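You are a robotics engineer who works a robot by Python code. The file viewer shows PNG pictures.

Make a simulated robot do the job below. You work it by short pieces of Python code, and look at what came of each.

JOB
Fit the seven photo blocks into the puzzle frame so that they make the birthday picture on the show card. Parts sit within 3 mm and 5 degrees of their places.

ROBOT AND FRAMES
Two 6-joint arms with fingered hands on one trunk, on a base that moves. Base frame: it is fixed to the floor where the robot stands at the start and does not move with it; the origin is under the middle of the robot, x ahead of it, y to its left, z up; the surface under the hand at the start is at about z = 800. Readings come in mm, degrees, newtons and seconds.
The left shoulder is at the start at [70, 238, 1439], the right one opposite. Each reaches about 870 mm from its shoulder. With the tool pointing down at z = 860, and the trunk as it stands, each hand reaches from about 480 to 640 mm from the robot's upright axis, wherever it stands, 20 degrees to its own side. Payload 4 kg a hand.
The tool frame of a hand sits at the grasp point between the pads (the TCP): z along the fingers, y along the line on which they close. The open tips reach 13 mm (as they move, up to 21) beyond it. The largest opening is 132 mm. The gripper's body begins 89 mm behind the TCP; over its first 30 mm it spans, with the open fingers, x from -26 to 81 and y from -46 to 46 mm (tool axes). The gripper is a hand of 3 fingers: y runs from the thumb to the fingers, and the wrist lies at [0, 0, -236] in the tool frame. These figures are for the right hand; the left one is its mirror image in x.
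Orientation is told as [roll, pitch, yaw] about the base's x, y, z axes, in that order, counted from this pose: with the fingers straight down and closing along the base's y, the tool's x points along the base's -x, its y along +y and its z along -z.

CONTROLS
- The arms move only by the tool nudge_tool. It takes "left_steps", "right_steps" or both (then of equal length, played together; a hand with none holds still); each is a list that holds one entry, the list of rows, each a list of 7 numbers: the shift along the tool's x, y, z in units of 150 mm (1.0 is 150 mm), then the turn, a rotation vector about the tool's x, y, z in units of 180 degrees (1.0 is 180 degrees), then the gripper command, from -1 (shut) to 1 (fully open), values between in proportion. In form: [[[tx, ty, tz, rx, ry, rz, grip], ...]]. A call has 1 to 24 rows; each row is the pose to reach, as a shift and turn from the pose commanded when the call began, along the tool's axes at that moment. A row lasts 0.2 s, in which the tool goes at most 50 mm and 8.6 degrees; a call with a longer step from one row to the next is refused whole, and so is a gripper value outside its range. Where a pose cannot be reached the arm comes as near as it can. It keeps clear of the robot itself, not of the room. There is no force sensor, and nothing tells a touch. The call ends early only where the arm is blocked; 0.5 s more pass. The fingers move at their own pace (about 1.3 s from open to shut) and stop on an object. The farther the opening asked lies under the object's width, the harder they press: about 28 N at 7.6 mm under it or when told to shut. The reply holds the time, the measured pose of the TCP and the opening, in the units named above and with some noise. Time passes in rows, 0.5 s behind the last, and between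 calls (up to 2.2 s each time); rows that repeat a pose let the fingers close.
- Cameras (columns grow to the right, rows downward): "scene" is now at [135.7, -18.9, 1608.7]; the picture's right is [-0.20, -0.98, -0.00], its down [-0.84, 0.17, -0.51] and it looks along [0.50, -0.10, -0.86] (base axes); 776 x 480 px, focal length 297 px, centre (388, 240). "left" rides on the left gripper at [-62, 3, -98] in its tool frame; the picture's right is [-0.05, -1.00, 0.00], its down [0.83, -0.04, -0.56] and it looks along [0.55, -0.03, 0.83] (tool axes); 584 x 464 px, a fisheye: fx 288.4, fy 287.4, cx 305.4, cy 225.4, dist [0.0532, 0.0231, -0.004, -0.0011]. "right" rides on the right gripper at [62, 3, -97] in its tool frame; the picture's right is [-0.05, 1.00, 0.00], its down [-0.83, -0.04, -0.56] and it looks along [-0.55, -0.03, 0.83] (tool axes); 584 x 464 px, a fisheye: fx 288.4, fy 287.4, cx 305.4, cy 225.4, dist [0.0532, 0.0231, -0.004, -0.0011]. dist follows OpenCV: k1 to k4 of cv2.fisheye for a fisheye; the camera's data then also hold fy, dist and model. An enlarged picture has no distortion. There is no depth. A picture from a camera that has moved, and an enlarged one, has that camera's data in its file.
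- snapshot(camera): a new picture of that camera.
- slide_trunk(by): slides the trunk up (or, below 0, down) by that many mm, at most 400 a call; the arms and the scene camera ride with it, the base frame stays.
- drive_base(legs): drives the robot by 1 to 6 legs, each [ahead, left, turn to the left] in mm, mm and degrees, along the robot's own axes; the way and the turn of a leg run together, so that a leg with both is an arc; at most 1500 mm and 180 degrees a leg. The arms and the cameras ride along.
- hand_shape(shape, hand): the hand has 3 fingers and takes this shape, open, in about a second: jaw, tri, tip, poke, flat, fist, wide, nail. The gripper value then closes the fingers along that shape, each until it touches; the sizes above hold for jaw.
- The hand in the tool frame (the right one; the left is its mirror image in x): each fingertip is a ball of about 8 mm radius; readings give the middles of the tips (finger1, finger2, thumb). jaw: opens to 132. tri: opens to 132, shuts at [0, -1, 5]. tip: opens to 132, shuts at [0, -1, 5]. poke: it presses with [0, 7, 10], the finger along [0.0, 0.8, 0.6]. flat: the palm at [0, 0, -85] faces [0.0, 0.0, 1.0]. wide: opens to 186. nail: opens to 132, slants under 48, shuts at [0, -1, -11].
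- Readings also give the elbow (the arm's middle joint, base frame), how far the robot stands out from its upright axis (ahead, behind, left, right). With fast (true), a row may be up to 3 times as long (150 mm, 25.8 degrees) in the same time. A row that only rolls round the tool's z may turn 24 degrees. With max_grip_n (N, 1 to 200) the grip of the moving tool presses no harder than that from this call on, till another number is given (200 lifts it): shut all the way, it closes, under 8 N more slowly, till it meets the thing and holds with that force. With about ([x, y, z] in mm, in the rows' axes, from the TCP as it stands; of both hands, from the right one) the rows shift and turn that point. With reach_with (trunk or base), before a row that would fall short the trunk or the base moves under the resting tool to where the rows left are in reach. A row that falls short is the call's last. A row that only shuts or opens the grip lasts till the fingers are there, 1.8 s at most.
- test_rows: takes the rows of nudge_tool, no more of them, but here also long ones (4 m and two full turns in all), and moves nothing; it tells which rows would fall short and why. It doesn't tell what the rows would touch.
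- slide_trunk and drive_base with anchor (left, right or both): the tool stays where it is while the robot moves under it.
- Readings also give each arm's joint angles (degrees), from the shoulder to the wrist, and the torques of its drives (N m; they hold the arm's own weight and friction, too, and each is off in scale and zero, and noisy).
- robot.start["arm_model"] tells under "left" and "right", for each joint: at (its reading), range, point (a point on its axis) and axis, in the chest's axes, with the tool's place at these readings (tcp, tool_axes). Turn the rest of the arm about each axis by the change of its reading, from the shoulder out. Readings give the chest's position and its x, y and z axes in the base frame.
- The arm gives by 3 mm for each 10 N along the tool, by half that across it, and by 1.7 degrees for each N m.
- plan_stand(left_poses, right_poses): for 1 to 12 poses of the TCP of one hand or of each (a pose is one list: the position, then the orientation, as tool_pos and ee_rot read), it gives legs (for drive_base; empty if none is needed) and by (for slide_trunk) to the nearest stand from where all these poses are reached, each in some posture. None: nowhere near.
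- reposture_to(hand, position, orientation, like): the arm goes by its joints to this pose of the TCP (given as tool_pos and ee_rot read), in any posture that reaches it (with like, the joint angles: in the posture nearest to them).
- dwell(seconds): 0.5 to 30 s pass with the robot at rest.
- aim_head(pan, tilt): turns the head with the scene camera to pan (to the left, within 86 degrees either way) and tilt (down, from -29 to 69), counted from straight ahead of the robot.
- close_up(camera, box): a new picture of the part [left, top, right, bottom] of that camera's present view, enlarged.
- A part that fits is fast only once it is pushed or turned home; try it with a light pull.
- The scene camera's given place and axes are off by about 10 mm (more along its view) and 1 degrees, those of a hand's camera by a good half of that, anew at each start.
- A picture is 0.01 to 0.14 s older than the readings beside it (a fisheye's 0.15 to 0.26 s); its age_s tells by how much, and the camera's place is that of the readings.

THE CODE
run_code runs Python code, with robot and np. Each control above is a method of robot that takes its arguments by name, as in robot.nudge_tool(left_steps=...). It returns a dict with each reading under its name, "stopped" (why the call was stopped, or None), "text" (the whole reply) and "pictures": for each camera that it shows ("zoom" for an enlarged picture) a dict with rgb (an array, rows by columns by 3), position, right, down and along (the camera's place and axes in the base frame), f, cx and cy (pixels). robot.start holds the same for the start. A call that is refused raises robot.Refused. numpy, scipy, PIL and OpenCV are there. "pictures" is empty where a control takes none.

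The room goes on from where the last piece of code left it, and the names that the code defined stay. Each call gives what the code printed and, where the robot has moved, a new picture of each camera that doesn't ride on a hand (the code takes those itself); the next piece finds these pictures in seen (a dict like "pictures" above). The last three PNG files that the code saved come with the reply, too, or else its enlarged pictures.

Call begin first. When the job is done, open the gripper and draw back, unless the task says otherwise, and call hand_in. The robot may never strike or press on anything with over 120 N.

Request:
begin()

```text
The code runs in /workdir/runs/start0.
t: 0.0
left_tool_pos: [543.4, 236.4, 952.9]
left_ee_rot: [0.0, 0.2, -0.1]
left_grip_width: 131.9
left_shape: jaw
left_fingertips: [[-11.4, 73.8, 4.9], [11.0, 74.2, 4.8], [0.2, -75.2, 3.8]]
left_joint angles: [23.8, 0.0, 0.0, 77.4, -0.1, -101.2, 89.9]
left_joint torques: [13.44, -0.49, 0.2, 6.39, 0.05, -0.02, -0.01]
left_elbow: [226.3, 238.4, 1156.4]
right_tool_pos: [399.2, -477.1, 1125.1]
right_ee_rot: [0.2, 0.0, 0.0]
right_grip_width: 132.1
right_shape: jaw
right_fingertips: [[11.8, 73.8, 5.0], [-12.4, 74.2, 4.8], [0.2, -74.5, 4.6]]
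right_joint angles: [-12.7, 89.5, 0.0, 110.6, 85.0, -78.2, -69.0]
right_joint torques: [6.91, 12.58, 0.12, 0.82, 0.02, -0.17, -0.15]
right_elbow: [97.4, -557.5, 1429.0]
trunk travel left (down, up): [-884.0, 56.0]
robot x, y, heading: [-3.4, -3.0, 0.0]
stands out: [632.0, 235.0, 320.0, 622.0]
chest position: [3.4, -0.6, 1439.7]
chest axes: [[1.0, 0.0, -0.0023], [0.0, 1.0, 0.0011], [0.0023, -0.0011, 1.0]]
head pan, tilt: [-11.7, 58.9]
at 0 s; pictures: scene
```

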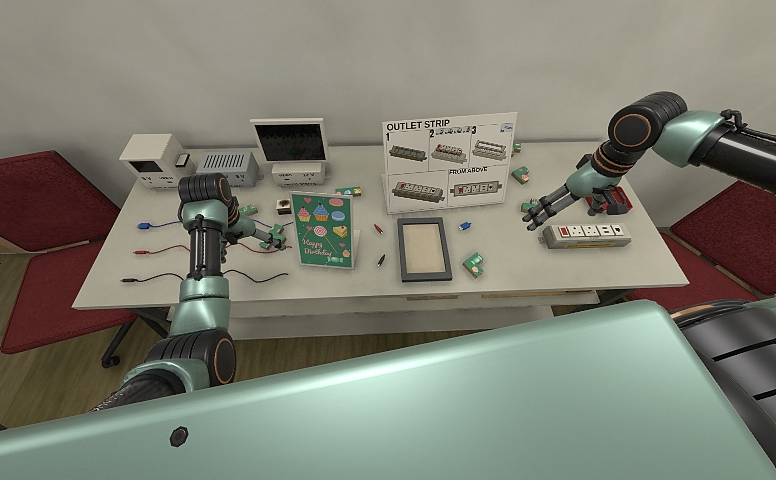

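```python
from PIL import Image
import cv2, json
print(robot.start.keys())
print(robot.start['arm_model'])
def save(p,name):
    Image.fromarray(np.asarray(p['rgb']).astype(np.uint8)).save(name)
r=robot.close_up(camera='scene',box=[280,180,380,280]); save(r['pictures']['zoom'],'a.png'); print({k:v for k,v in r['pictures']['zoom'].items() if k!='rgb'}, r['pictures']['zoom']['rgb'].shape)
r=robot.close_up(camera='scene',box=[370,150,570,300]); save(r['pictures']['zoom'],'b.png')
r=robot.close_up(camera='scene',box=[200,160,380,290]); save(r['pictures']['zoom'],'c.png')
```

```text
dict_keys(['stopped', 'text', 't', 'left_tool_pos', 'left_ee_rot', 'left_grip_width', 'left_shape', 'left_fingertips', 'left_joint angles', 'left_joint torques', 'left_elbow', 'right_tool_pos', 'right_ee_rot', 'right_grip_width', 'right_shape', 'right_fingertips', 'right_joint angles', 'right_joint torques', 'right_elbow', 'trunk travel left (down, up)', 'robot x, y, heading', 'stands out', 'chest position', 'chest axes', 'head pan, tilt', 'pictures', 'arm_model'])
{'left': {'at': [23.81, -0.01, 0.0, 77.4, -0.09, -101.19, 89.88], 'range': [[-66.0, 170.0], [-23.0, 147.0], [0.0, 0.0], [2.0, 144.0], [-164.0, 164.0], [-115.0, 115.0], [-172.0, 172.0]], 'point': [[66.8, 169.5, 0.4], [66.8, 239.3, 0.3], [105.8, 239.1, -87.6], [224.2, 238.9, -280.5], [329.0, 238.8, -290.0], [539.4, 238.9, -247.8], [539.5, 238.9, -302.8]], 'axis': [[0.0, -1.0, 0.0011], [0.914, 0.0004, 0.4058], [0.0, 0.0, 0.0], [-0.0001, -1.0, 0.0013], [-0.9805, -0.0002, -0.1967], [0.0002, -1.0, -0.0002], [-0.0027, -0.0002, 1.0]], 'slides': [False, False, False, False, False, False, False], 'tcp': [540.0, 238.9, -484.1], 'tool_axes': [[-1.0, 0.0018, -0.0027], [0.0018, 1.0, 0.0002], [0.0027, 0.0002, -1.0]]}, 'right': {'at': [-12.73, 89.54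, 0.0, 110.57, 85.0, -78.21, -68.97], 'range': [[-66.0, 170.0], [-23.0, 147.0], [0.0, 0.0], [2.0, 144.0], [-164.0, 164.0], [-115.0, 115.0], [-172.0, 172.0]], 'point': [[66.8, -166.3, 0.8], [66.8, -236.1, 0.8], [66.6, -332.2, 0.2], [95.4, -556.6, -7.8], [197.9, -549.2, -30.7], [394.0, -473.9, -74.0], [394.2, -473.9, -129.0]], 'axis': [[0.0, -1.0, 0.0011], [-0.9759, 0.0002, 0.2181], [0.0, 0.0, 0.0], [0.2181, -0.007, 0.9759], [0.9143, 0.3512, -0.2018], [0.359, -0.9333, 0.0024], [0.0032, -0.0013, -1.0]], 'slides': [False, False, False, False, False, False, False], 'tcp': [394.8, -474.2, -310.3], 'tool_axes': [[-1.0, -0.0001, -0.0032], [-0.0001, 1.0, -0.0013], [0.0032, -0.0013, -1.0]]}}
{'position': array([ 135.7,  -18.9, 1608.7]), 'right': array([-2.021e-01, -9.794e-01, -6.000e-04]), 'down': array([-0.8398,  0.1736, -0.5144]), 'along': array([ 0.5039, -0.1035, -0.8576]), 'f': 1425.0, 'cx': 666.4, 'cy': 288.0, 'age_s': 0.082} (480, 776, 3)
at 0 s; pictures: a.png, b.png, c.png
```

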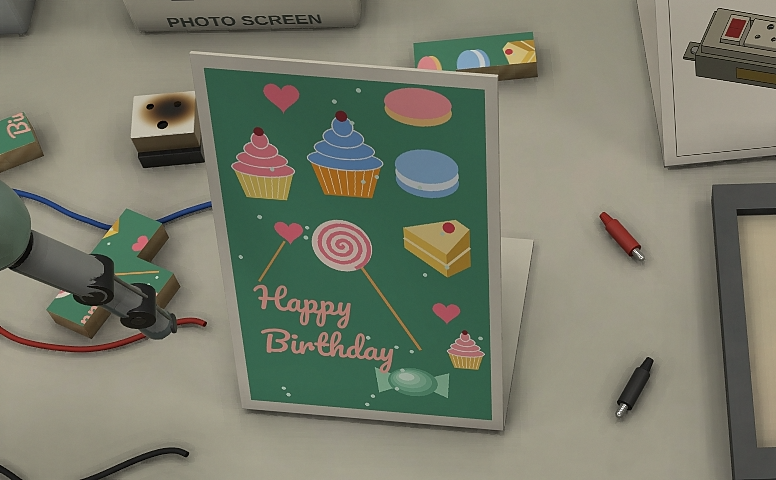

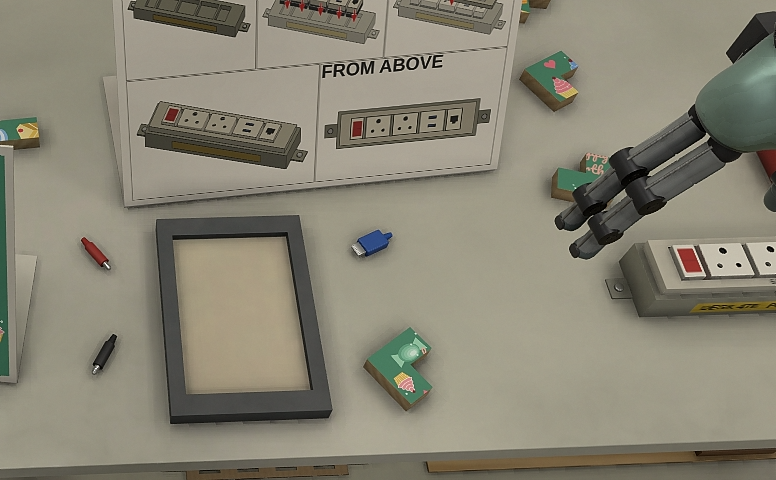

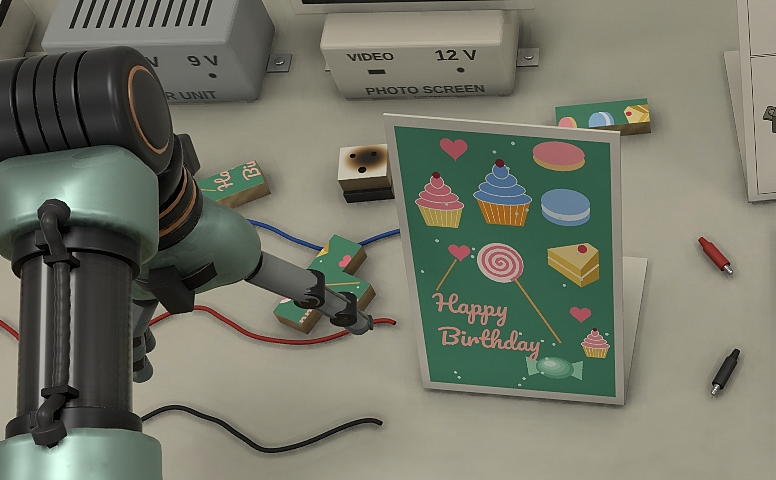

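```python
r=robot.close_up(camera='scene',box=[480,130,580,230]); save(r['pictures']['zoom'],'a.png')
r=robot.snapshot(camera='left'); save(r['pictures']['left'],'b.png'); print({k:v for k,v in r['pictures']['left'].items() if k!='rgb'})
r=robot.snapshot(camera='right'); save(r['pictures']['right'],'c.png'); print({k:v for k,v in r['pictures']['right'].items() if k!='rgb'})
```

```text
{'position': array([ 606.8,  238.7, 1048.4]), 'right': array([ 0.0504, -0.9987, -0.0028]), 'down': array([-0.8298, -0.0434,  0.5564]), 'along': array([-0.5558, -0.0258, -0.8309]), 'f': 288.4, 'cx': 305.4, 'cy': 225.4, 'fy': 287.4, 'dist': array([ 0.0532,  0.0231, -0.004 , -0.0011]), 'model': 'fisheye', 'age_s': 0.25}
{'position': array([ 338. , -474.6, 1222.5]), 'right': array([5.180e-02, 9.987e-01, 5.000e-04]), 'down': array([ 0.8312, -0.0434,  0.5542]), 'along': array([ 0.5535, -0.0282, -0.8324]), 'f': 288.4, 'cx': 305.4, 'cy': 225.4, 'fy': 287.4, 'dist': array([ 0.0532,  0.0231, -0.004 , -0.0011]), 'model': 'fisheye', 'age_s': 0.169}
at 0 s; pictures: a.png, b.png, c.png
```

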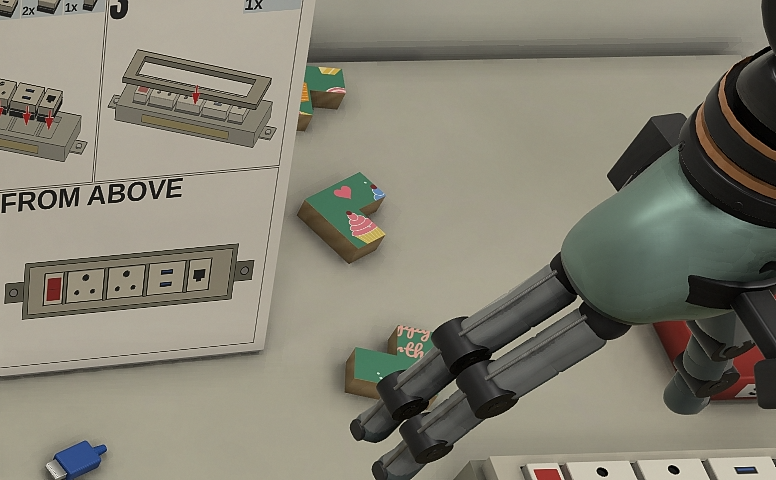

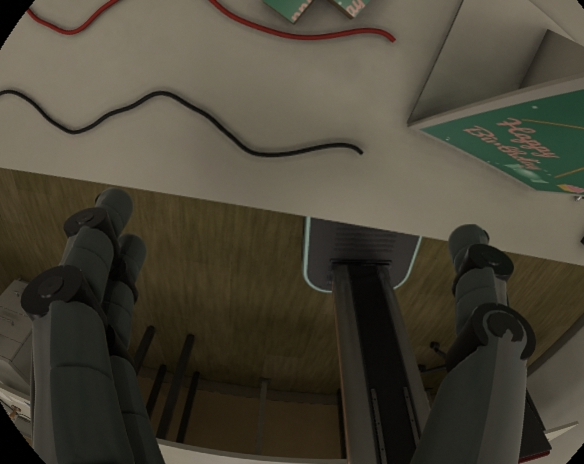

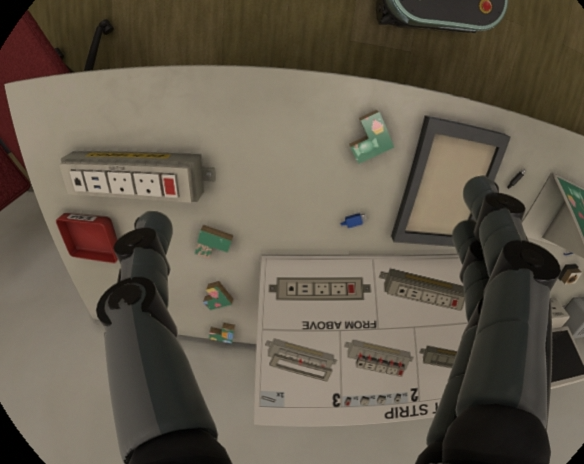

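```python
from scipy.spatial.transform import Rotation as Rot
from PIL import ImageDraw
def camR(p):
    R=np.stack([p['right'],p['down'],p['along']],1).astype(float)
    U,_,Vt=np.linalg.svd(R); return U@Vt
def project(p,X):
    X=np.asarray(X,float); sh=X.shape[:-1]
    Xc=(X.reshape(-1,3)-p['position'])@camR(p)
    if p.get('model')=='fisheye':
        r=np.hypot(Xc[:,0],Xc[:,1]); th=np.arctan2(r,Xc[:,2]); k=p['dist']
        td=th*(1+k[0]*th**2+k[1]*th**4+k[2]*th**6+k[3]*th**8)
        s=td/np.maximum(r,1e-9)
        u=p['f']*Xc[:,0]*s+p['cx']; v=p['fy']*Xc[:,1]*s+p['cy']
    else:
        z=np.where(Xc[:,2]>1,Xc[:,2],np.nan)
        u=p['f']*Xc[:,0]/z+p['cx']; v=p.get('fy',p['f'])*Xc[:,1]/z+p['cy']
    return np.stack([u,v],-1).reshape(sh+(2,))
def ray(p,u,v):
    x=(u-p['cx'])/p['f']; y=(v-p['cy'])/p.get('fy',p['f'])
    if p.get('model')=='fisheye':
        td=np.hypot(x,y); th=td; k=p['dist']
        for _ in range(20):
            th=td/(1+k[0]*th**2+k[1]*th**4+k[2]*th**6+k[3]*th**8)
        s=np.sin(th)/max(td,1e-9); d=np.array([x*s,y*s,np.cos(th)])
    else:
        d=np.array([x,y,1.]); d/=np.linalg.norm(d)
    return camR(p)@d
def onplane(p,u,v,z):
    d=ray(p,u,v); t=(z-p['position'][2])/d[2]; return p['position']+t*d
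def ortho(p,x0,x1,y0,y1,z,s=1.0,grid=50,name=None):
    # image up=+x, left=+y ; s px per mm
    H=int(round((x1-x0)*s)); W=int(round((y1-y0)*s))
    xs=x1-(np.arange(H)+0.5)/s; ys=y1-(np.arange(W)+0.5)/s
    X=np.stack(np.broadcast_arrays(xs[:,None],ys[None,:],np.full((1,1),float(z))),-1)
    uv=np.nan_to_num(project(p,X),nan=-10).astype(np.float32)
    im=cv2.remap(np.asarray(p['rgb']).astype(np.uint8),uv[...,0]-0.5,uv[...,1]-0.5,cv2.INTER_CUBIC)
    if name:
        I=Image.fromarray(im); d=ImageDraw.Draw(I)
        if grid:
            for x in np.arange(np.ceil(x0/grid)*grid,x1,grid):
                yy=(x1-x)*s; d.line([(0,yy),(8,yy)],fill=(255,255,0)); d.text((10,yy-5),str(int(x)),fill=(255,255,0))
                for y in np.arange(np.ceil(y0/grid)*grid,y1,grid):
                    xx=(y1-y)*s; d.line([(xx-2,yy),(xx+2,yy)],fill=(255,0,255)); d.line([(xx,yy-2),(xx,yy+2)],fill=(255,0,255))
            for y in np.arange(np.ceil(y0/grid)*grid,y1,grid):
                xx=(y1-y)*s; d.line([(xx,0),(xx,8)],fill=(255,255,0)); d.text((xx-10,10),str(int(y)),fill=(255,255,0))
        I.save(name)
    return im
sc=robot.start['pictures']['scene']
ortho(sc,300,1100,-900,900,800,0.8,100,'a.png')
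r=robot.close_up(camera='scene',box=[380,200,500,290]); p=r['pictures']['zoom']
ortho(p,380,680,-330,-50,810,3,20,'b.png');
```

```text
at 0 s; pictures: a.png, b.png
```

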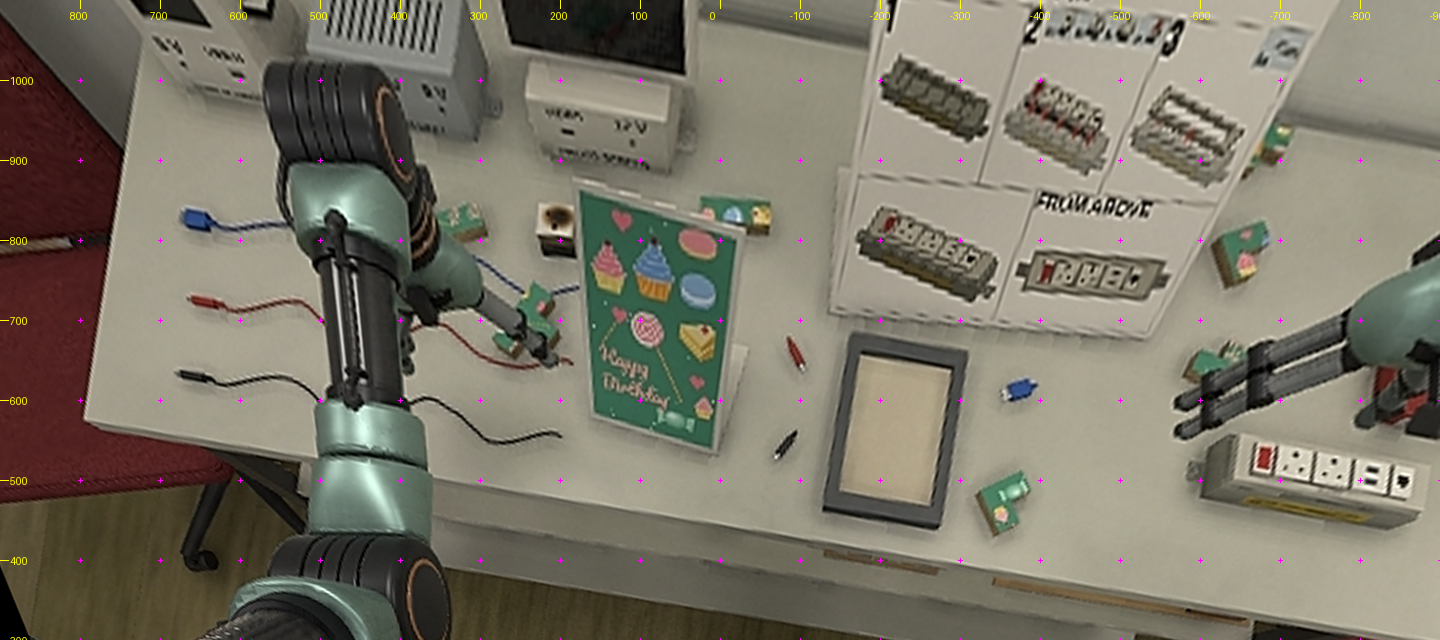

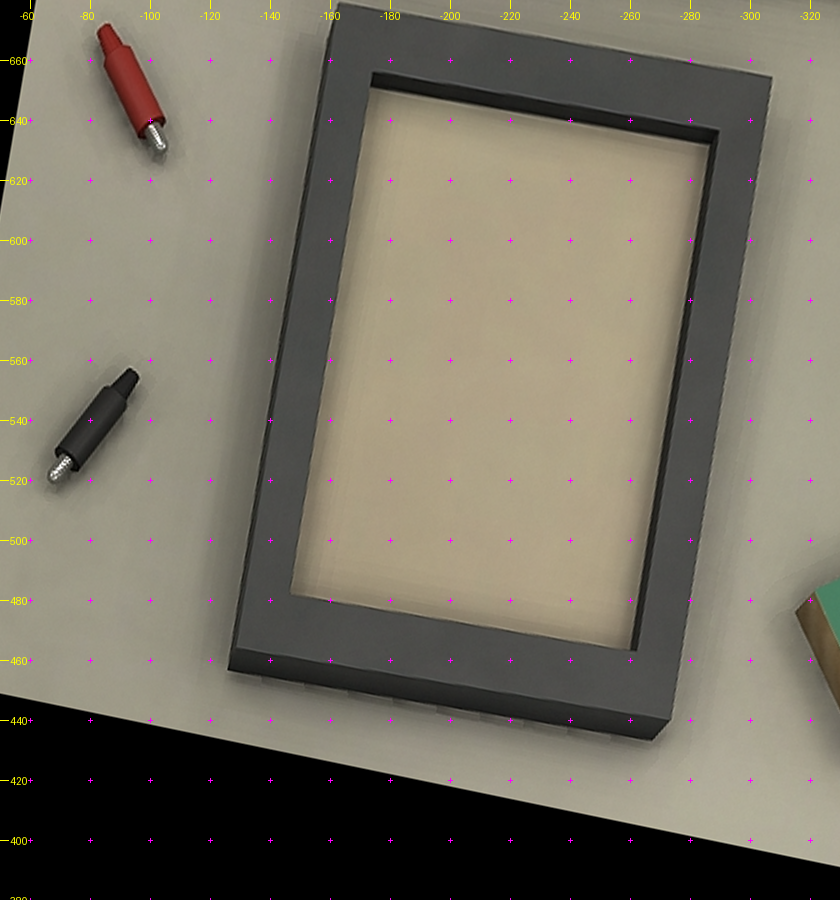

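```python
def tri(obs):
    A=np.zeros((3,3)); b=np.zeros(3)
    for p,u,v in obs:
        d=ray(p,u,v); M=np.eye(3)-np.outer(d,d); A+=M; b+=M@p['position']
    X=np.linalg.solve(A,b)
    res=[np.linalg.norm(np.cross(X-p['position'],ray(p,u,v))) for p,u,v in obs]
    return X.round(1),np.round(res,1)
pr=robot.snapshot(camera='right')['pictures']['right']; pl=robot.snapshot(camera='left')['pictures']['left']
print('poster BR',tri([(sc,504,203),(pr,261,256)]))
print('poster TR',tri([(sc,516,111),(pr,254,424)]))
print('frame near right',tri([(sc,452,278),(pr,426,116)]))
print('frame far right',tri([(sc,442,217),(pr,392,240)]))
print('blue plug',tri([(sc,465,227),(pr,353,220)]))
print('black cable end',tri([(sc,288,275),(pl,362,153)]))
print('card BL',tri([(sc,299,265),(pl,409,126)]))
print('base', onplane(pl,305,218,250),onplane(pl,420,238,250), onplane(pr,400,20,250),onplane(pr,480,28,250))
for nm,(u,v) in dict(cardTL=(290,191),cardTR=(353,196),cardBR=(354,269),postTL=(382,122),postBL=(389,214)).items():
    print(nm,[onplane(sc,u,v,z).round() for z in (800,900,1000,1050)])
r=robot.close_up(camera='right',box=[330,90,530,260]); save(r['pictures']['zoom'],'a.png')
r=robot.close_up(camera='right',box=[160,210,280,360]); save(r['pictures']['zoom'],'b.png')
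r=robot.close_up(camera='left',box=[380,0,584,230]); save(r['pictures']['zoom'],'c.png')
```

```text
poster BR (array([ 737.8, -592.5,  721.9]), array([9.1, 9.1]))
poster TR (array([ 846.9, -576.6, 1046. ]), array([17.9, 17.9]))
frame near right (array([ 443.9, -283.5,  776.3]), array([9.4, 9.4]))
frame far right (array([ 679.1, -320. ,  774.6]), array([0.5, 0.5]))
blue plug (array([ 642.6, -396.4,  747.2]), array([2.9, 2.9]))
black cable end (array([534.5, 190.3, 833.7]), array([0.9, 0.9]))
card BL (array([559.9, 157.2, 834.5]), array([0.2, 0.2]))
base [101.91349508 216.73246143 250.        ] [  39.66228893 -199.90722455  250.        ] [ 233.0076325  -174.83763417  250.        ] [230.80419797 108.15804391 250.        ]
cardTL [array([878., 181., 800.]), array([786., 156., 900.]), array([ 695.,  132., 1000.]), array([ 649.,  119., 1050.])]
cardTR [array([811., -33., 800.]), array([727., -31., 900.]), array([ 644.,  -30., 1000.]), array([ 602.,  -29., 1050.])]
cardBR [array([532.,   4., 800.]), array([483.,   1., 900.]), array([ 434.,   -2., 1000.]), array([ 410.,   -3., 1050.])]
postTL [array([1178., -208.,  800.]), array([1049., -185.,  900.]), array([ 920., -161., 1000.]), array([ 856., -150., 1050.])]
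postBL [array([ 710., -140.,  800.]), array([ 639., -125.,  900.]), array([ 568., -110., 1000.]), array([ 532., -103., 1050.])]
at 0 s; pictures: a.png, b.png, c.png
```

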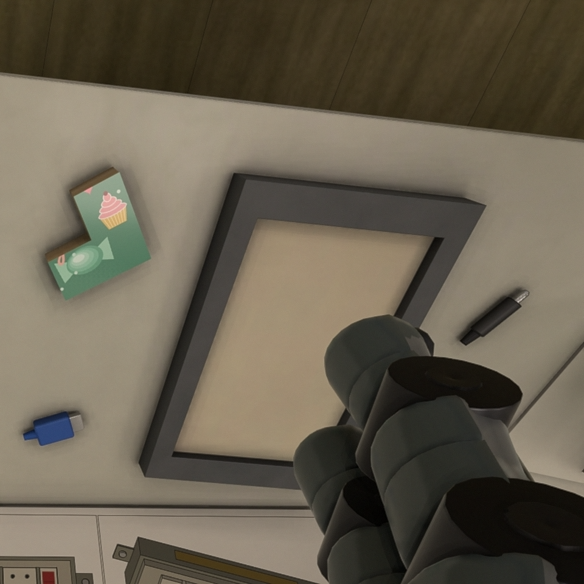

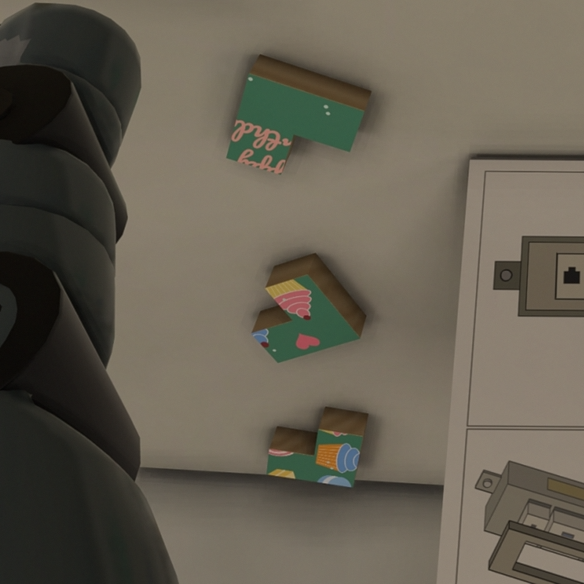

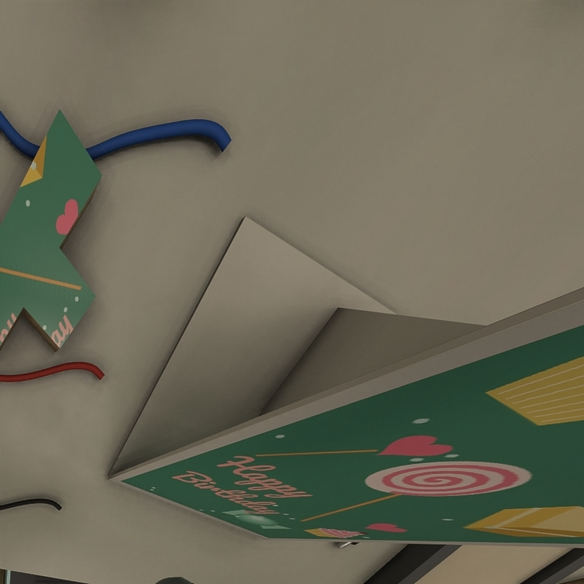

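```python
R0=np.diag([-1.,1,-1])
def rpy2R(rpy): return Rot.from_euler('xyz',rpy,degrees=True).as_matrix()@R0
def R2rpy(R): return Rot.from_matrix(R@R0).as_euler('xyz',degrees=True)
ST={'last':robot.start}
GRIP={'left':1.0,'right':1.0}
def upd(r):
    if 'right_tool_pos' in r: ST['last']=r
    if r.get('stopped'): print('STOPPED:',r['stopped'])
    return r
def pose(h,r=None):
    r=r or ST['last']; return np.array(r[h+'_tool_pos'],float), rpy2R(r[h+'_ee_rot'])
def mkrows(h,wps,grip,step=40,astep=7):
    p0,Ra=pose(h); rows=[]; pc,Rc=p0,Ra
    for p,R in wps:
        p=np.array(p,float); rv=Rot.from_matrix(Rc.T@R).as_rotvec()
        n=max(1,int(np.ceil(max(np.linalg.norm(p-pc)/step,np.degrees(np.linalg.norm(rv))/astep))))
        for i in range(1,n+1):
            rows.append((pc+(p-pc)*i/n, Rc@Rot.from_rotvec(rv*i/n).as_matrix()))
        pc,Rc=p,R
    return rows
def rel(h,rows,grip):
    p0,Ra=pose(h)
    return [[*map(float,Ra.T@(p-p0)/150),*map(float,Rot.from_matrix(Ra.T@R).as_rotvec()/np.pi),float(grip)] for p,R in rows]
def toR(o): 
    o=np.asarray(o,float); return o if o.shape==(3,3) else rpy2R(o)
def test(h,wps,step=150,astep=25):
    rows=mkrows(h,[(p,toR(o)) for p,o in wps],GRIP[h],step,astep)
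    r=robot.test_rows(**{h+'_steps':[rel(h,rows,GRIP[h])]}); return r
def show(h):
    r=ST['last']; print(h,'t',r['t'],r[h+'_tool_pos'],r[h+'_ee_rot'],'w',r[h+'_grip_width'],'q',r[h+'_joint angles'])
def move(h,pos,o=None,grip=None,step=40,astep=7,quiet=False,**kw):
    if grip is not None: GRIP[h]=grip
    R=pose(h)[1] if o is None else toR(o)
    rows=mkrows(h,[(pos,R)],GRIP[h],step,astep)
    while rows:
        n=len(rows) if len(rows)<=24 else 20
        ch,rows=rows[:n],rows[n:]
        r=upd(robot.nudge_tool(**{h+'_steps':[rel(h,ch,GRIP[h])]},**kw))
        e=np.linalg.norm(pose(h)[0]-ch[-1][0])
        if r.get('stopped') or e>8:
            print('SHORT by',round(e,1)); print(r['text']); raise RuntimeError('move fell short')
    if not quiet: show(h)
    return r
r=test('right',[([430,-330,1000],[0,0,0])]); print(r['text'])
rs=[robot.dwell(seconds=0.5) for i in range(5)]
for r in rs: print(r['right_tool_pos'],r['right_ee_rot'],r['robot x, y, heading'],r['chest position'])
upd(rs[-1]);
print(robot.snapshot(camera='right').keys())
```

```text
every row is in reach
right fingertips at the last pose, as now bent (base frame): [[416.0, -255.0, 996.0], [440.0, -255.0, 996.0], [428.0, -404.0, 997.0]]
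[398.9, -477.2, 1125.4] [0.2, 0.1, 0.0] [-3.4, -3.0, 0.0] [3.5, -0.6, 1439.7]
[399.0, -477.2, 1125.5] [0.2, 0.1, 0.0] [-3.4, -3.0, 0.0] [3.5, -0.6, 1439.7]
[398.9, -477.2, 1125.5] [0.2, 0.1, 0.0] [-3.4, -3.0, 0.0] [3.4, -0.6, 1439.7]
[398.9, -477.2, 1125.5] [0.2, 0.1, 0.0] [-3.4, -3.0, 0.0] [3.4, -0.6, 1439.7]
[398.9, -477.2, 1125.5] [0.2, 0.1, 0.0] [-3.4, -3.0, 0.0] [3.4, -0.6, 1439.7]
dict_keys(['stopped', 'text', 'taken', 'pictures'])
at 3 s; pictures: scene
```

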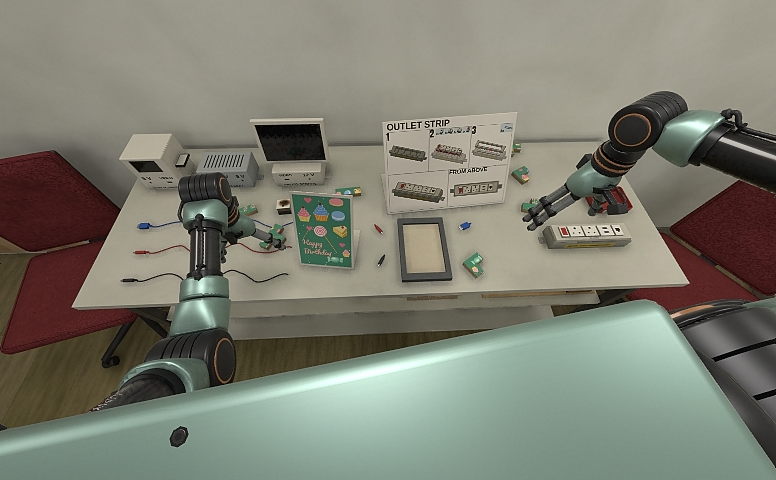

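```python
import pickle
VIEWS=[]
def snap(h):
    p=robot.snapshot(camera=h)['pictures'][h]; p=dict(p); p['hand']=h
    if h!='scene': p['tcp']=pose(h)
    return p
def zoom(h,box):
    p=dict(robot.close_up(camera=h,box=[int(round(b)) for b in box])['pictures']['zoom']); p['hand']=h
    if h!='scene': p['tcp']=pose(h)
    return p
def settle(t=0.5): return upd(robot.dwell(seconds=t))
move('right',[450,-330,980],[0,0,0]); settle()
p=snap('right'); save(p,'a.png')
z=zoom('right',[200,80,480,360]); save(z,'b.png'); print({k:v for k,v in z.items() if k!='rgb'})
print({k:v for k,v in p.items() if k!='rgb'})
```

```text
right t 5.1 [448.4, -329.3, 981.9] [-0.3, -0.1, -0.1] w 132.1 q [7.4, 18.6, 0.0, 102.5, 19.2, -109.1, -85.9]
{'position': array([ 387. , -324.6, 1079.1]), 'right': array([ 0.0519,  0.9986, -0.0048]), 'down': array([ 0.8302, -0.0405,  0.556 ]), 'along': array([ 0.555 , -0.0328, -0.8311]), 'f': 500.0, 'cx': 211.7, 'cy': 304.8, 'age_s': 0.167, 'hand': 'right', 'tcp': (array([ 448.2, -329.6,  981.9]), array([[-9.99998477e-01,  1.74530444e-03, -9.13847620e-06],
       [ 1.74532837e-03,  9.99984769e-01, -5.23595586e-03],
       [-8.47032947e-22, -5.23596383e-03, -9.99986292e-01]]))}
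{'position': array([ 387. , -324.6, 1079.1]), 'right': array([ 0.0519,  0.9986, -0.0048]), 'down': array([ 0.8302, -0.0405,  0.556 ]), 'along': array([ 0.555 , -0.0328, -0.8311]), 'f': 288.4, 'cx': 305.4, 'cy': 225.4, 'fy': 287.4, 'dist': array([ 0.0532,  0.0231, -0.004 , -0.0011]), 'model': 'fisheye', 'age_s': 0.167, 'hand': 'right', 'tcp': (array([ 448.2, -329.6,  981.9]), array([[-9.99998477e-01,  1.74530444e-03, -9.13847620e-06],
       [ 1.74532837e-03,  9.99984769e-01, -5.23595586e-03],
       [-8.47032947e-22, -5.23596383e-03, -9.99986292e-01]]))}
at 6 s; pictures: scene, a.png, b.png
```

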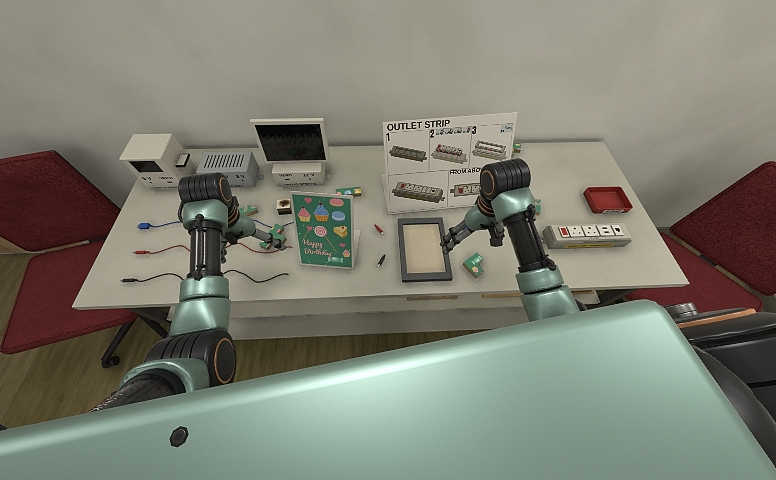

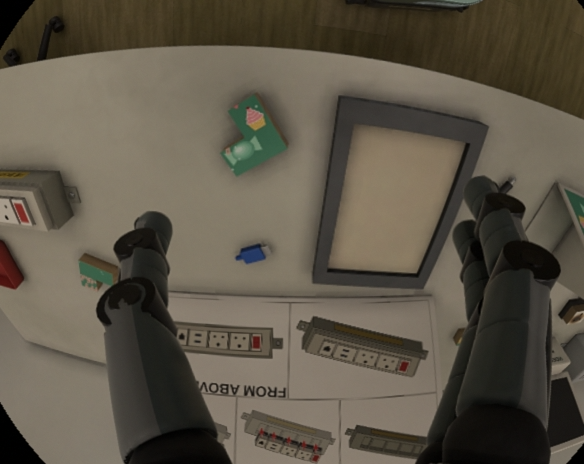

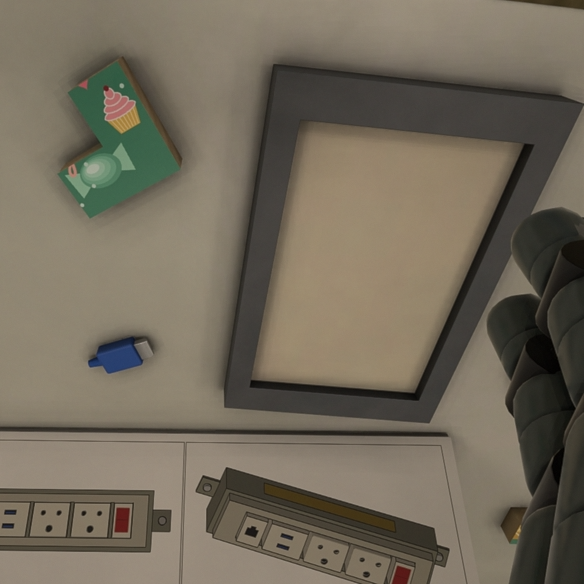

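```python
def zoom_at(h,X,half=45,p=None):
    p=p or snap(h); u,v=project(p,np.array(X,float))
    W,H=(776,480) if h=='scene' else (584,464)
    u=np.clip(u,half,W-half); v=np.clip(v,half,H-half)
    return zoom(h,[u-half,v-half,u+half,v+half])
CAL=[]
def calview(h,pts):
    settle(); p=snap(h); zs=[zoom_at(h,X,hf,p) for X,hf in pts]; CAL.append((p,zs))
PTS=[([470,-350,810],50),([560,-215,810],120),([760,-300,870],90),([740,-480,870],90)]
calview('right',PTS)
poses=[([520,-330,930],[0,0,0]),([520,-400,930],[0,0,40]),([500,-280,930],[0,0,-40]),([480,-300,920],[0,-20,0]),([520,-420,1020],[0,-10,20]),([520,-250,1020],[0,-10,-20]),([500,-340,900],[15,-10,0])]
for P,o in poses:
    r=test('right',[(P,o)]); print(P,o,r['text'].split('\n')[0])
```

```text
[520, -330, 930] [0, 0, 0] every row is in reach
[520, -400, 930] [0, 0, 40] every row is in reach
[500, -280, 930] [0, 0, -40] every row is in reach
[480, -300, 920] [0, -20, 0] every row is in reach
[520, -420, 1020] [0, -10, 20] every row is in reach
[520, -250, 1020] [0, -10, -20] every row is in reach
[500, -340, 900] [15, -10, 0] every row is in reach
at 6 s; pictures: scene, 030_zoom.png, 031_zoom.png, 032_zoom.png
```

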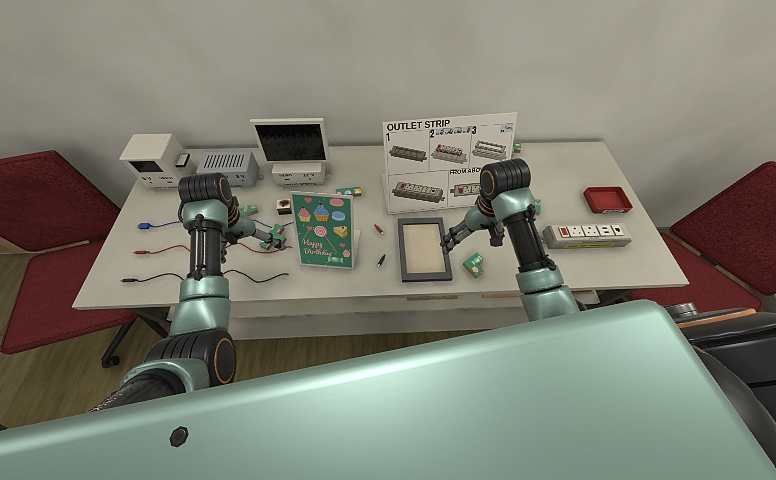

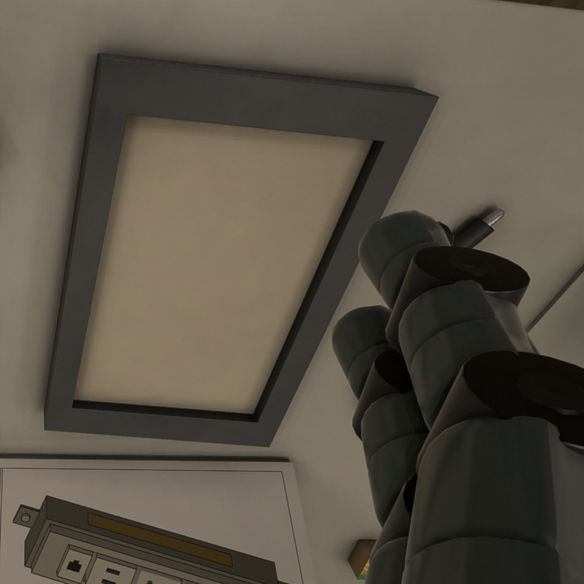

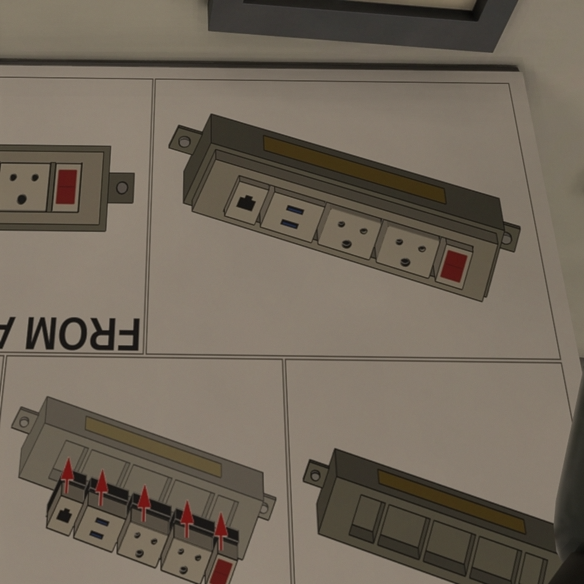

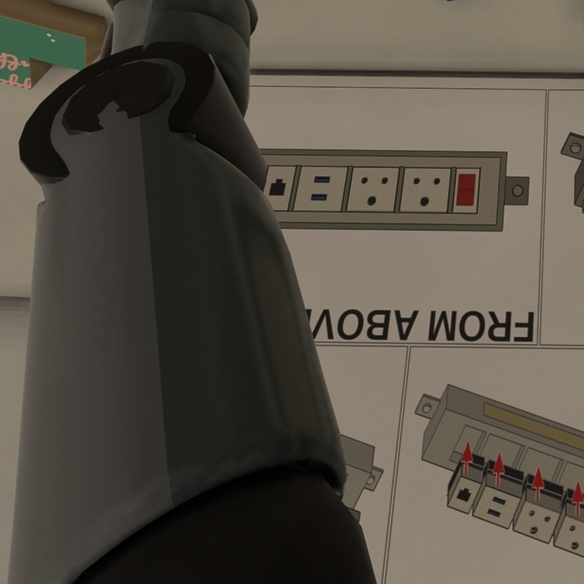

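```python
poses=[([520,-330,930],[0,0,0]),([500,-400,930],[0,0,40]),([480,-280,930],[0,0,-35]),([470,-300,920],[0,-15,0]),([480,-420,1020],[0,-8,20]),([500,-250,1020],[0,-8,-20]),([490,-300,900],[15,0,0]),([470,-330,900],[-15,0,10])]
for P,o in poses:
    move('right',P,o); calview('right',PTS)
ims=[np.asarray(c[0]['rgb']) for c in CAL]
M=np.vstack([np.hstack(ims[i*3:i*3+3]) for i in range(3)]); Image.fromarray(M).save('a.png')
```

```text
right t 7.2 [519.9, -329.0, 927.1] [0.2, 0.5, 0.0] w 132.1 q [19.5, 12.8, 0.0, 77.7, 12.5, -97.6, -92.7]
right t 9.7 [501.5, -399.9, 931.4] [-0.3, -0.3, 40.0] w 132.1 q [16.3, 23.1, 0.0, 78.7, 22.2, -95.4, -134.4]
right t 13.6 [478.8, -280.3, 929.5] [-0.4, 0.2, -34.8] w 132.1 q [11.5, 6.8, 0.0, 90.2, 6.5, -101.9, -55.3]
right t 15.7 [470.5, -300.5, 921.5] [0.2, -15.3, 0.0] w 132.1 q [-1.9, 12.9, 0.0, 102.0, 12.6, -84.3, -87.4]
right t 17.5 [480.1, -420.2, 1018.0] [0.3, -7.8, 20.3] w 132.2 q [8.2, 39.2, 0.0, 98.2, 42.4, -96.9, -104.4]
right t 19.8 [499.2, -251.3, 1022.2] [0.1, -7.9, -20.2] w 132.1 q [13.5, 0.5, 0.0, 104.8, -2.3, -110.6, -70.8]
right t 21.6 [492.2, -304.6, 899.8] [15.1, 0.1, 0.1] w 132.2 q [14.4, 17.5, 0.0, 76.6, 32.1, -92.5, -93.7]
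right t 23.5 [468.8, -328.8, 901.4] [-15.2, -0.3, 9.9] w 132.2 q [6.7, 4.9, 0.0, 89.7, -10.0, -93.3, -101.2]
at 24 s; pictures: scene, a.png
```

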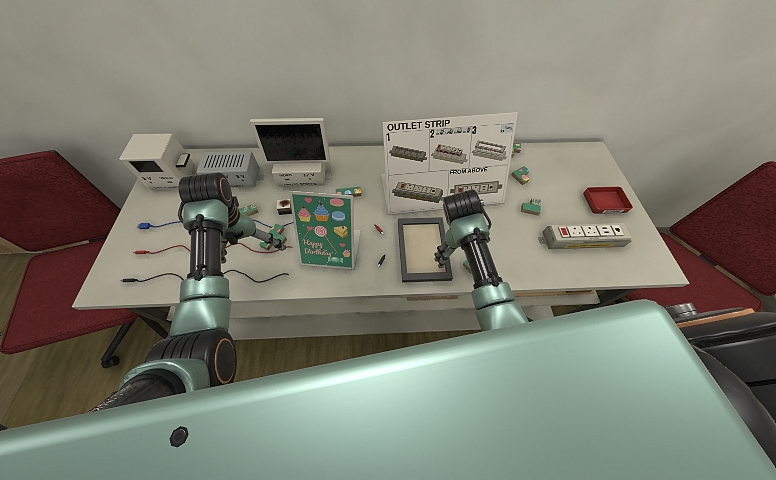

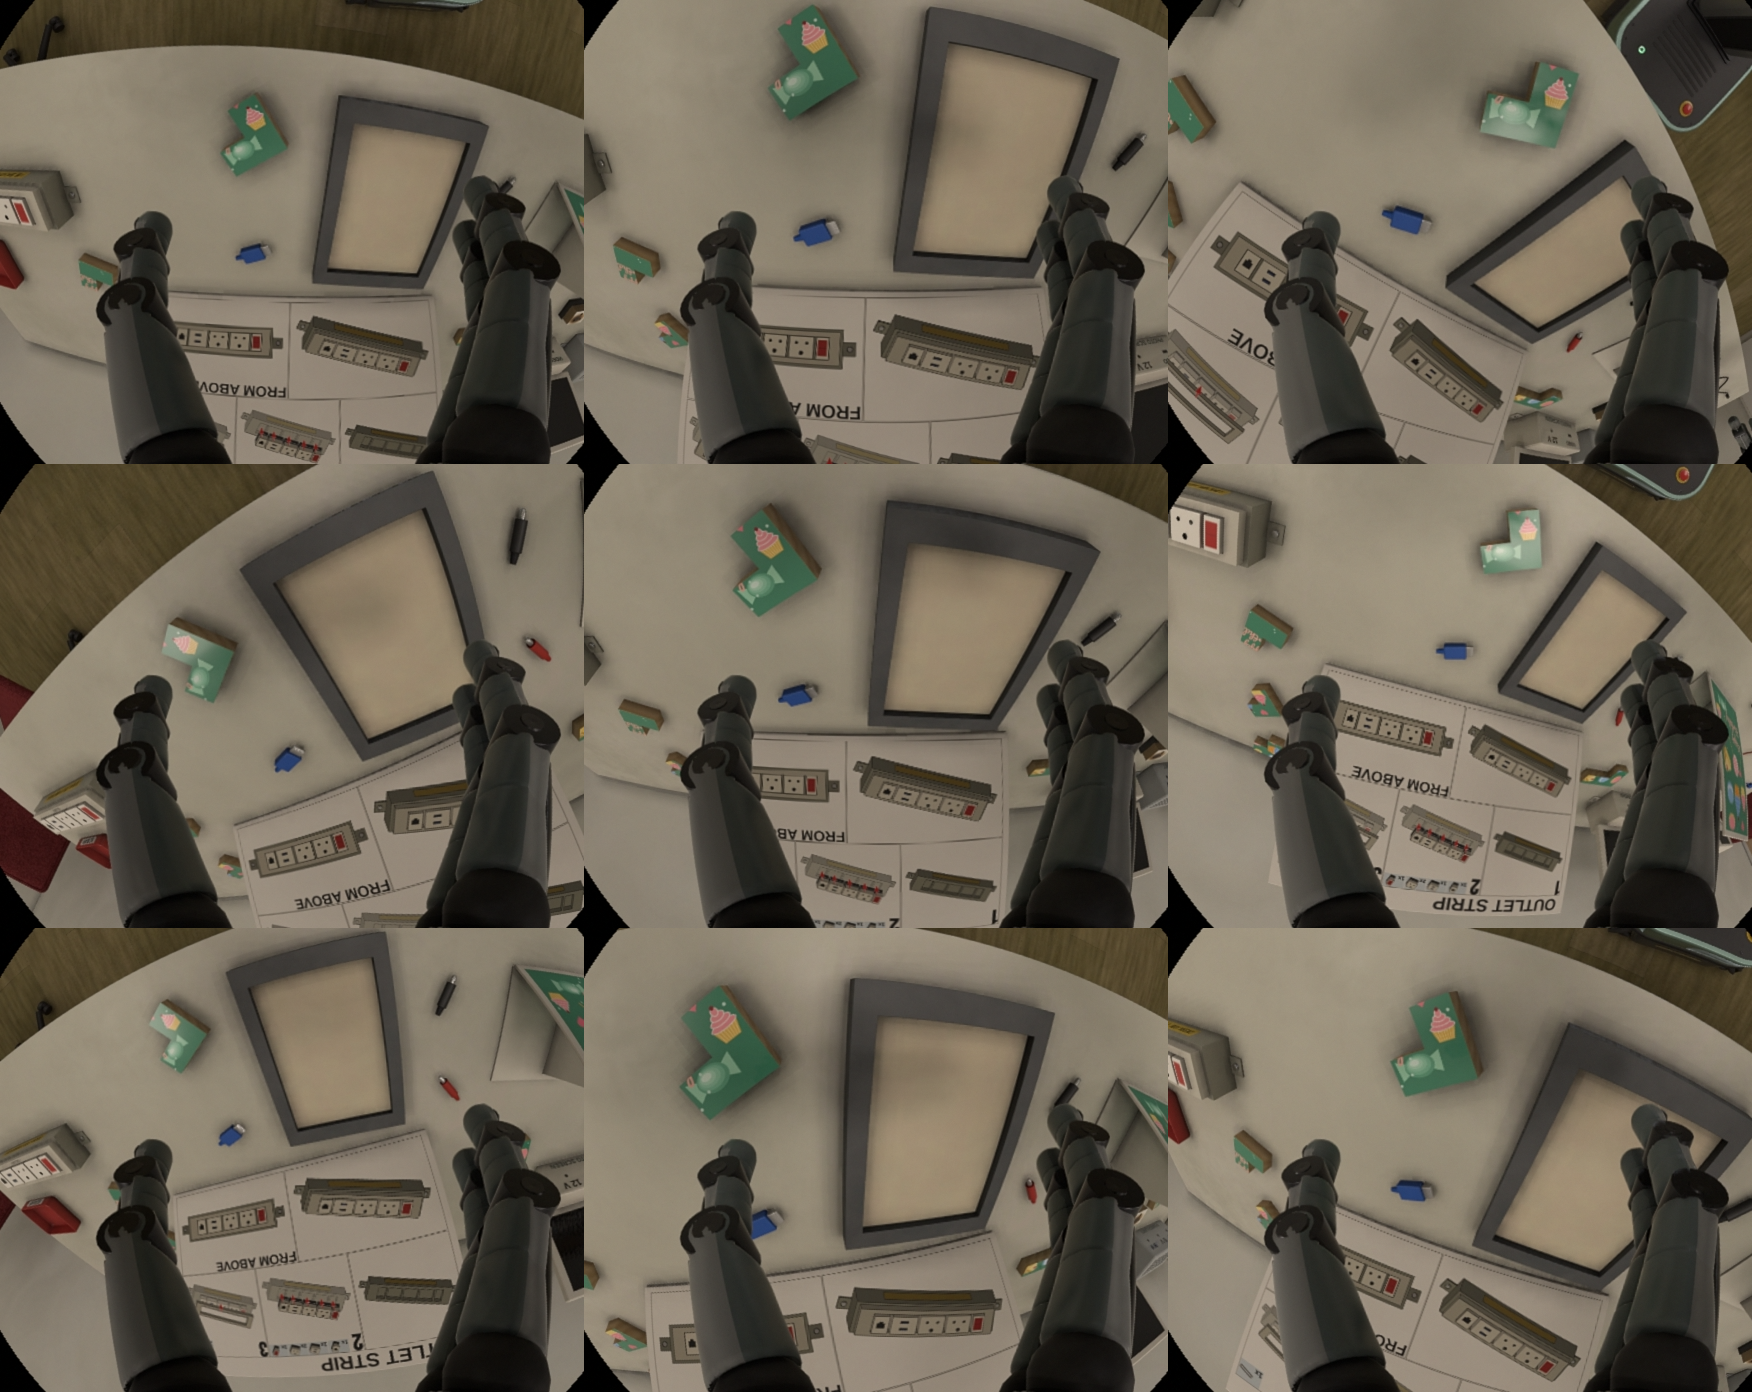

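```python
from scipy.optimize import least_squares
sift=cv2.SIFT_create(contrastThreshold=0.015)
def feats(z):
    g=cv2.cvtColor(np.asarray(z['rgb']).astype(np.uint8),cv2.COLOR_RGB2GRAY)
    k,d=sift.detectAndCompute(g,None)
    if d is None: return np.zeros((0,2)),np.zeros((0,128),np.float32)
    uv=np.array([q.pt for q in k])+0.5
    n=np.stack([(uv[:,0]-z['cx'])/z['f'],(uv[:,1]-z['cy'])/z['f']],1)
    d=np.sqrt(d/(d.sum(1,keepdims=True)+1e-9)).astype(np.float32)
    return n,d
def pairs_from(CAL):
    F=[]
    for p,zs in CAL:
        fs=[feats(z) for z in zs]; F.append((np.vstack([f[0] for f in fs]),np.vstack([f[1] for f in fs])))
    out=[]; bf=cv2.BFMatcher()
    for i in range(len(CAL)):
        for j in range(i+1,len(CAL)):
            ms=bf.knnMatch(F[i][1],F[j][1],k=3)
            for m in ms:
                a=m[0]; b=m[1] if np.linalg.norm(F[j][0][m[0].trainIdx]-F[j][0][m[1].trainIdx])>0.01 else m[2]
                if a.distance<0.72*b.distance:
                    n1=F[i][0][a.queryIdx]; n2=F[j][0][a.trainIdx]
                    if np.linalg.norm(n1-n2)>0.01: out.append((i,j,*n1,*n2))
    return np.array(out)
PM=pairs_from(CAL); print(PM.shape)
def camsof(CAL,c):
    dR=Rot.from_rotvec(np.radians(c[:3])).as_matrix()
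    Rs=np.array([camR(p)@dR for p,_ in CAL]); Cs=np.array([p['position']+camR(p)@c[3:6] for p,_ in CAL]); return Rs,Cs
def epi(c,PM,CAL,full=False):
    Rs,Cs=camsof(CAL,c); i=PM[:,0].astype(int); j=PM[:,1].astype(int)
    a=np.c_[PM[:,2:4],np.ones(len(PM))]; b=np.c_[PM[:,4:6],np.ones(len(PM))]
    a=np.einsum('nij,nj->ni',Rs[i],a); b=np.einsum('nij,nj->ni',Rs[j],b)
    a/=np.linalg.norm(a,axis=1)[:,None]; b/=np.linalg.norm(b,axis=1)[:,None]
    n=np.cross(a,b); nn=np.linalg.norm(n,axis=1); t=Cs[j]-Cs[i]
    t1=np.einsum('ni,ni->n',np.cross(t,b),n)/nn**2; t2=np.einsum('ni,ni->n',np.cross(t,a),n)/nn**2
    tn=t/np.linalg.norm(t,axis=1)[:,None]
    e=np.einsum('ni,ni->n',tn,n)/np.sqrt((np.cross(tn,a)**2).sum(1)+(np.cross(tn,b)**2).sum(1))*1000
    if full: return e,t1,t2,(Cs[i]+a*t1[:,None]+Cs[j]+b*t2[:,None])/2
    return e
e,t1,t2,X=epi(np.zeros(6),PM,CAL,True)
ok=(abs(e)<30)&(t1>150)&(t2>150)&(t1<700)&(X[:,2]>740); print(ok.sum(),np.median(abs(e[ok])))
c=np.zeros(6)
for fs in (5,2,1):
    s=least_squares(lambda c:epi(c,PM[ok],CAL),c,loss='cauchy',f_scale=fs); c=s.x
    print(c.round(2),np.median(abs(epi(c,PM[ok],CAL))))
e,t1,t2,X=epi(c,PM,CAL,True); g=ok&(abs(e)<2)
blk=g&(X[:,0]<540)&(X[:,1]<-300)&(X[:,1]>-420); print(blk.sum(),np.percentile(X[blk,2],[10,25,50,75,90]))
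for i in range(len(CAL)):
    m=ok&((PM[:,0]==i)|(PM[:,1]==i)); print(i,m.sum(),np.median(abs(e[m])).round(2), np.median(X[m&blk,2]).round(1))
```

```text
(13573, 6)
10987 2.75429266696818
[ 0.38 -0.04  0.21 -4.72 -2.88 -3.22] 1.2857583149155856
[ 0.46 -0.03  0.23 -4.7  -2.71 -2.95] 1.2404342133731918
[ 0.52 -0.01  0.29 -4.88 -3.39 -2.47] 1.1645115628553953
1012 [813.41919613 814.00816342 815.6755678  817.73937109 825.32958129]
0 3412 1.36 816.7
1 2482 0.97 814.6
2 1415 1.16 816.9
3 1907 1.14 815.3
4 2843 1.17 815.5
5 3008 0.73 815.2
6 3063 1.2 818.3
7 1568 1.01 813.6
8 2276 2.41 818.4
at 24 s; pictures: none, as the robot has not moved
```

```python
def camsof(CAL,c):
    dR=Rot.from_rotvec(np.radians(c[:3])).as_matrix(); Rs=[];Cs=[]
    for k,(p,_) in enumerate(CAL):
        R=camR(p)@dR; C=p['position']+camR(p)@c[3:6]
        if len(c)>6:
            d=c[6+6*k:12+6*k]; R=Rot.from_rotvec(np.radians(d[:3])).as_matrix()@R; C=C+d[3:]
        Rs.append(R);Cs.append(C)
    return np.array(Rs),np.array(Cs)
def fitcal(PM,CAL,ok,c0,sa=0.08,sp=0.5):
    n=len(CAL); x=np.r_[c0[:6],np.zeros(6*n)]; sg=np.r_[[0.7]*3,[6]*3,np.tile([sa]*3+[sp]*3,n)]
    P=PM[ok]
    for fs in (2,1,0.6,0.5):
        for it in range(2):
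            w=1/np.sqrt(1+(epi(x,P,CAL)/fs)**2)
            x=least_squares(lambda x:np.r_[w*epi(x,P,CAL)/0.5*0.3,x/sg],x,max_nfev=6).x
    return x
xR=fitcal(PM,CAL,ok,c)
np.set_printoptions(suppress=True,linewidth=160)
print(xR.reshape(-1,6).round(2))
e,t1,t2,X=epi(xR,PM,CAL,True); g=ok&(abs(e)<1); print(np.median(abs(e[ok])))
blk=g&(X[:,0]<540)&(X[:,1]<-300)&(X[:,1]>-420); print(blk.sum(),np.percentile(X[blk,2],[10,25,50,75,90]))
po=g&(X[:,0]>660)&(X[:,1]<-170)&(X[:,1]>-560)&(X[:,2]>825)
Q=X[po]; 
for it in range(5):
    A=np.c_[np.ones(len(Q)),Q[:,1],Q[:,2]-800]; co=np.linalg.lstsq(A,Q[:,0],rcond=None)[0]; rr=A@co-Q[:,0]; Q=Q[abs(rr)<2.5*rr.std()]
print('poster x=',co,rr.std(),Q[:,2].max())
```

```text
[[ 0.21 -0.01 -0.09 -4.9  -4.19 -3.24]
 [-0.07  0.03 -0.04  0.2  -0.54 -0.54]
 [-0.02 -0.08 -0.01 -0.92  0.03  0.37]
 [-0.05 -0.02 -0.07  1.   -0.09 -0.6 ]
 [ 0.03  0.   -0.05  0.19 -0.36  0.26]
 [-0.04 -0.    0.03  0.22 -0.23  0.28]
 [ 0.1   0.01 -0.   -0.56 -0.08  0.63]
 [ 0.02  0.01  0.07  0.41  0.29 -0.36]
 [ 0.01  0.    0.01 -0.37  0.4   0.18]
 [ 0.03  0.04  0.05 -0.19  0.58 -0.21]]
0.15524178365061891
1655 [816.50013188 816.67563675 816.77389382 816.85551587 816.99002909]
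poster x= [704.82329089   0.05930769   0.57715979] 0.4714924455169709 992.558409030837
at 24 s; pictures: none, as the robot has not moved
```

```python
CORR={'right':xR[:6].copy(),'left':np.zeros(6),'scene':np.zeros(6)}
def fix(p,d=None):
    if p.get('fixed'): return p
    c=CORR[p['hand']]; R=camR(p)@Rot.from_rotvec(np.radians(c[:3])).as_matrix(); C=p['position']+camR(p)@c[3:6]
    if d is not None: R=Rot.from_rotvec(np.radians(d[:3])).as_matrix()@R; C=C+d[3:]
    q=dict(p); q.update(position=C,right=R[:,0],down=R[:,1],along=R[:,2],fixed=True); return q
CF=[[fix(z,xR[6+6*k:12+6*k]) for z in [p]+zs] for k,(p,zs) in enumerate(CAL)]
ortho(CF[1][1],420,530,-410,-300,816.8,8,10,'a.png')
Image.fromarray(np.hstack([np.asarray(CF[k][2]['rgb']) for k in (0,4,6)])).save('b.png')
ims=[ortho(CF[k][2],430,700,-330,-110,812,2.5) for k in (0,5,6)]
Image.fromarray(np.clip(np.hstack(ims)*1.5,0,255).astype(np.uint8)).save('c.png')
```

```text
at 24 s; pictures: a.png, b.png, c.png
```

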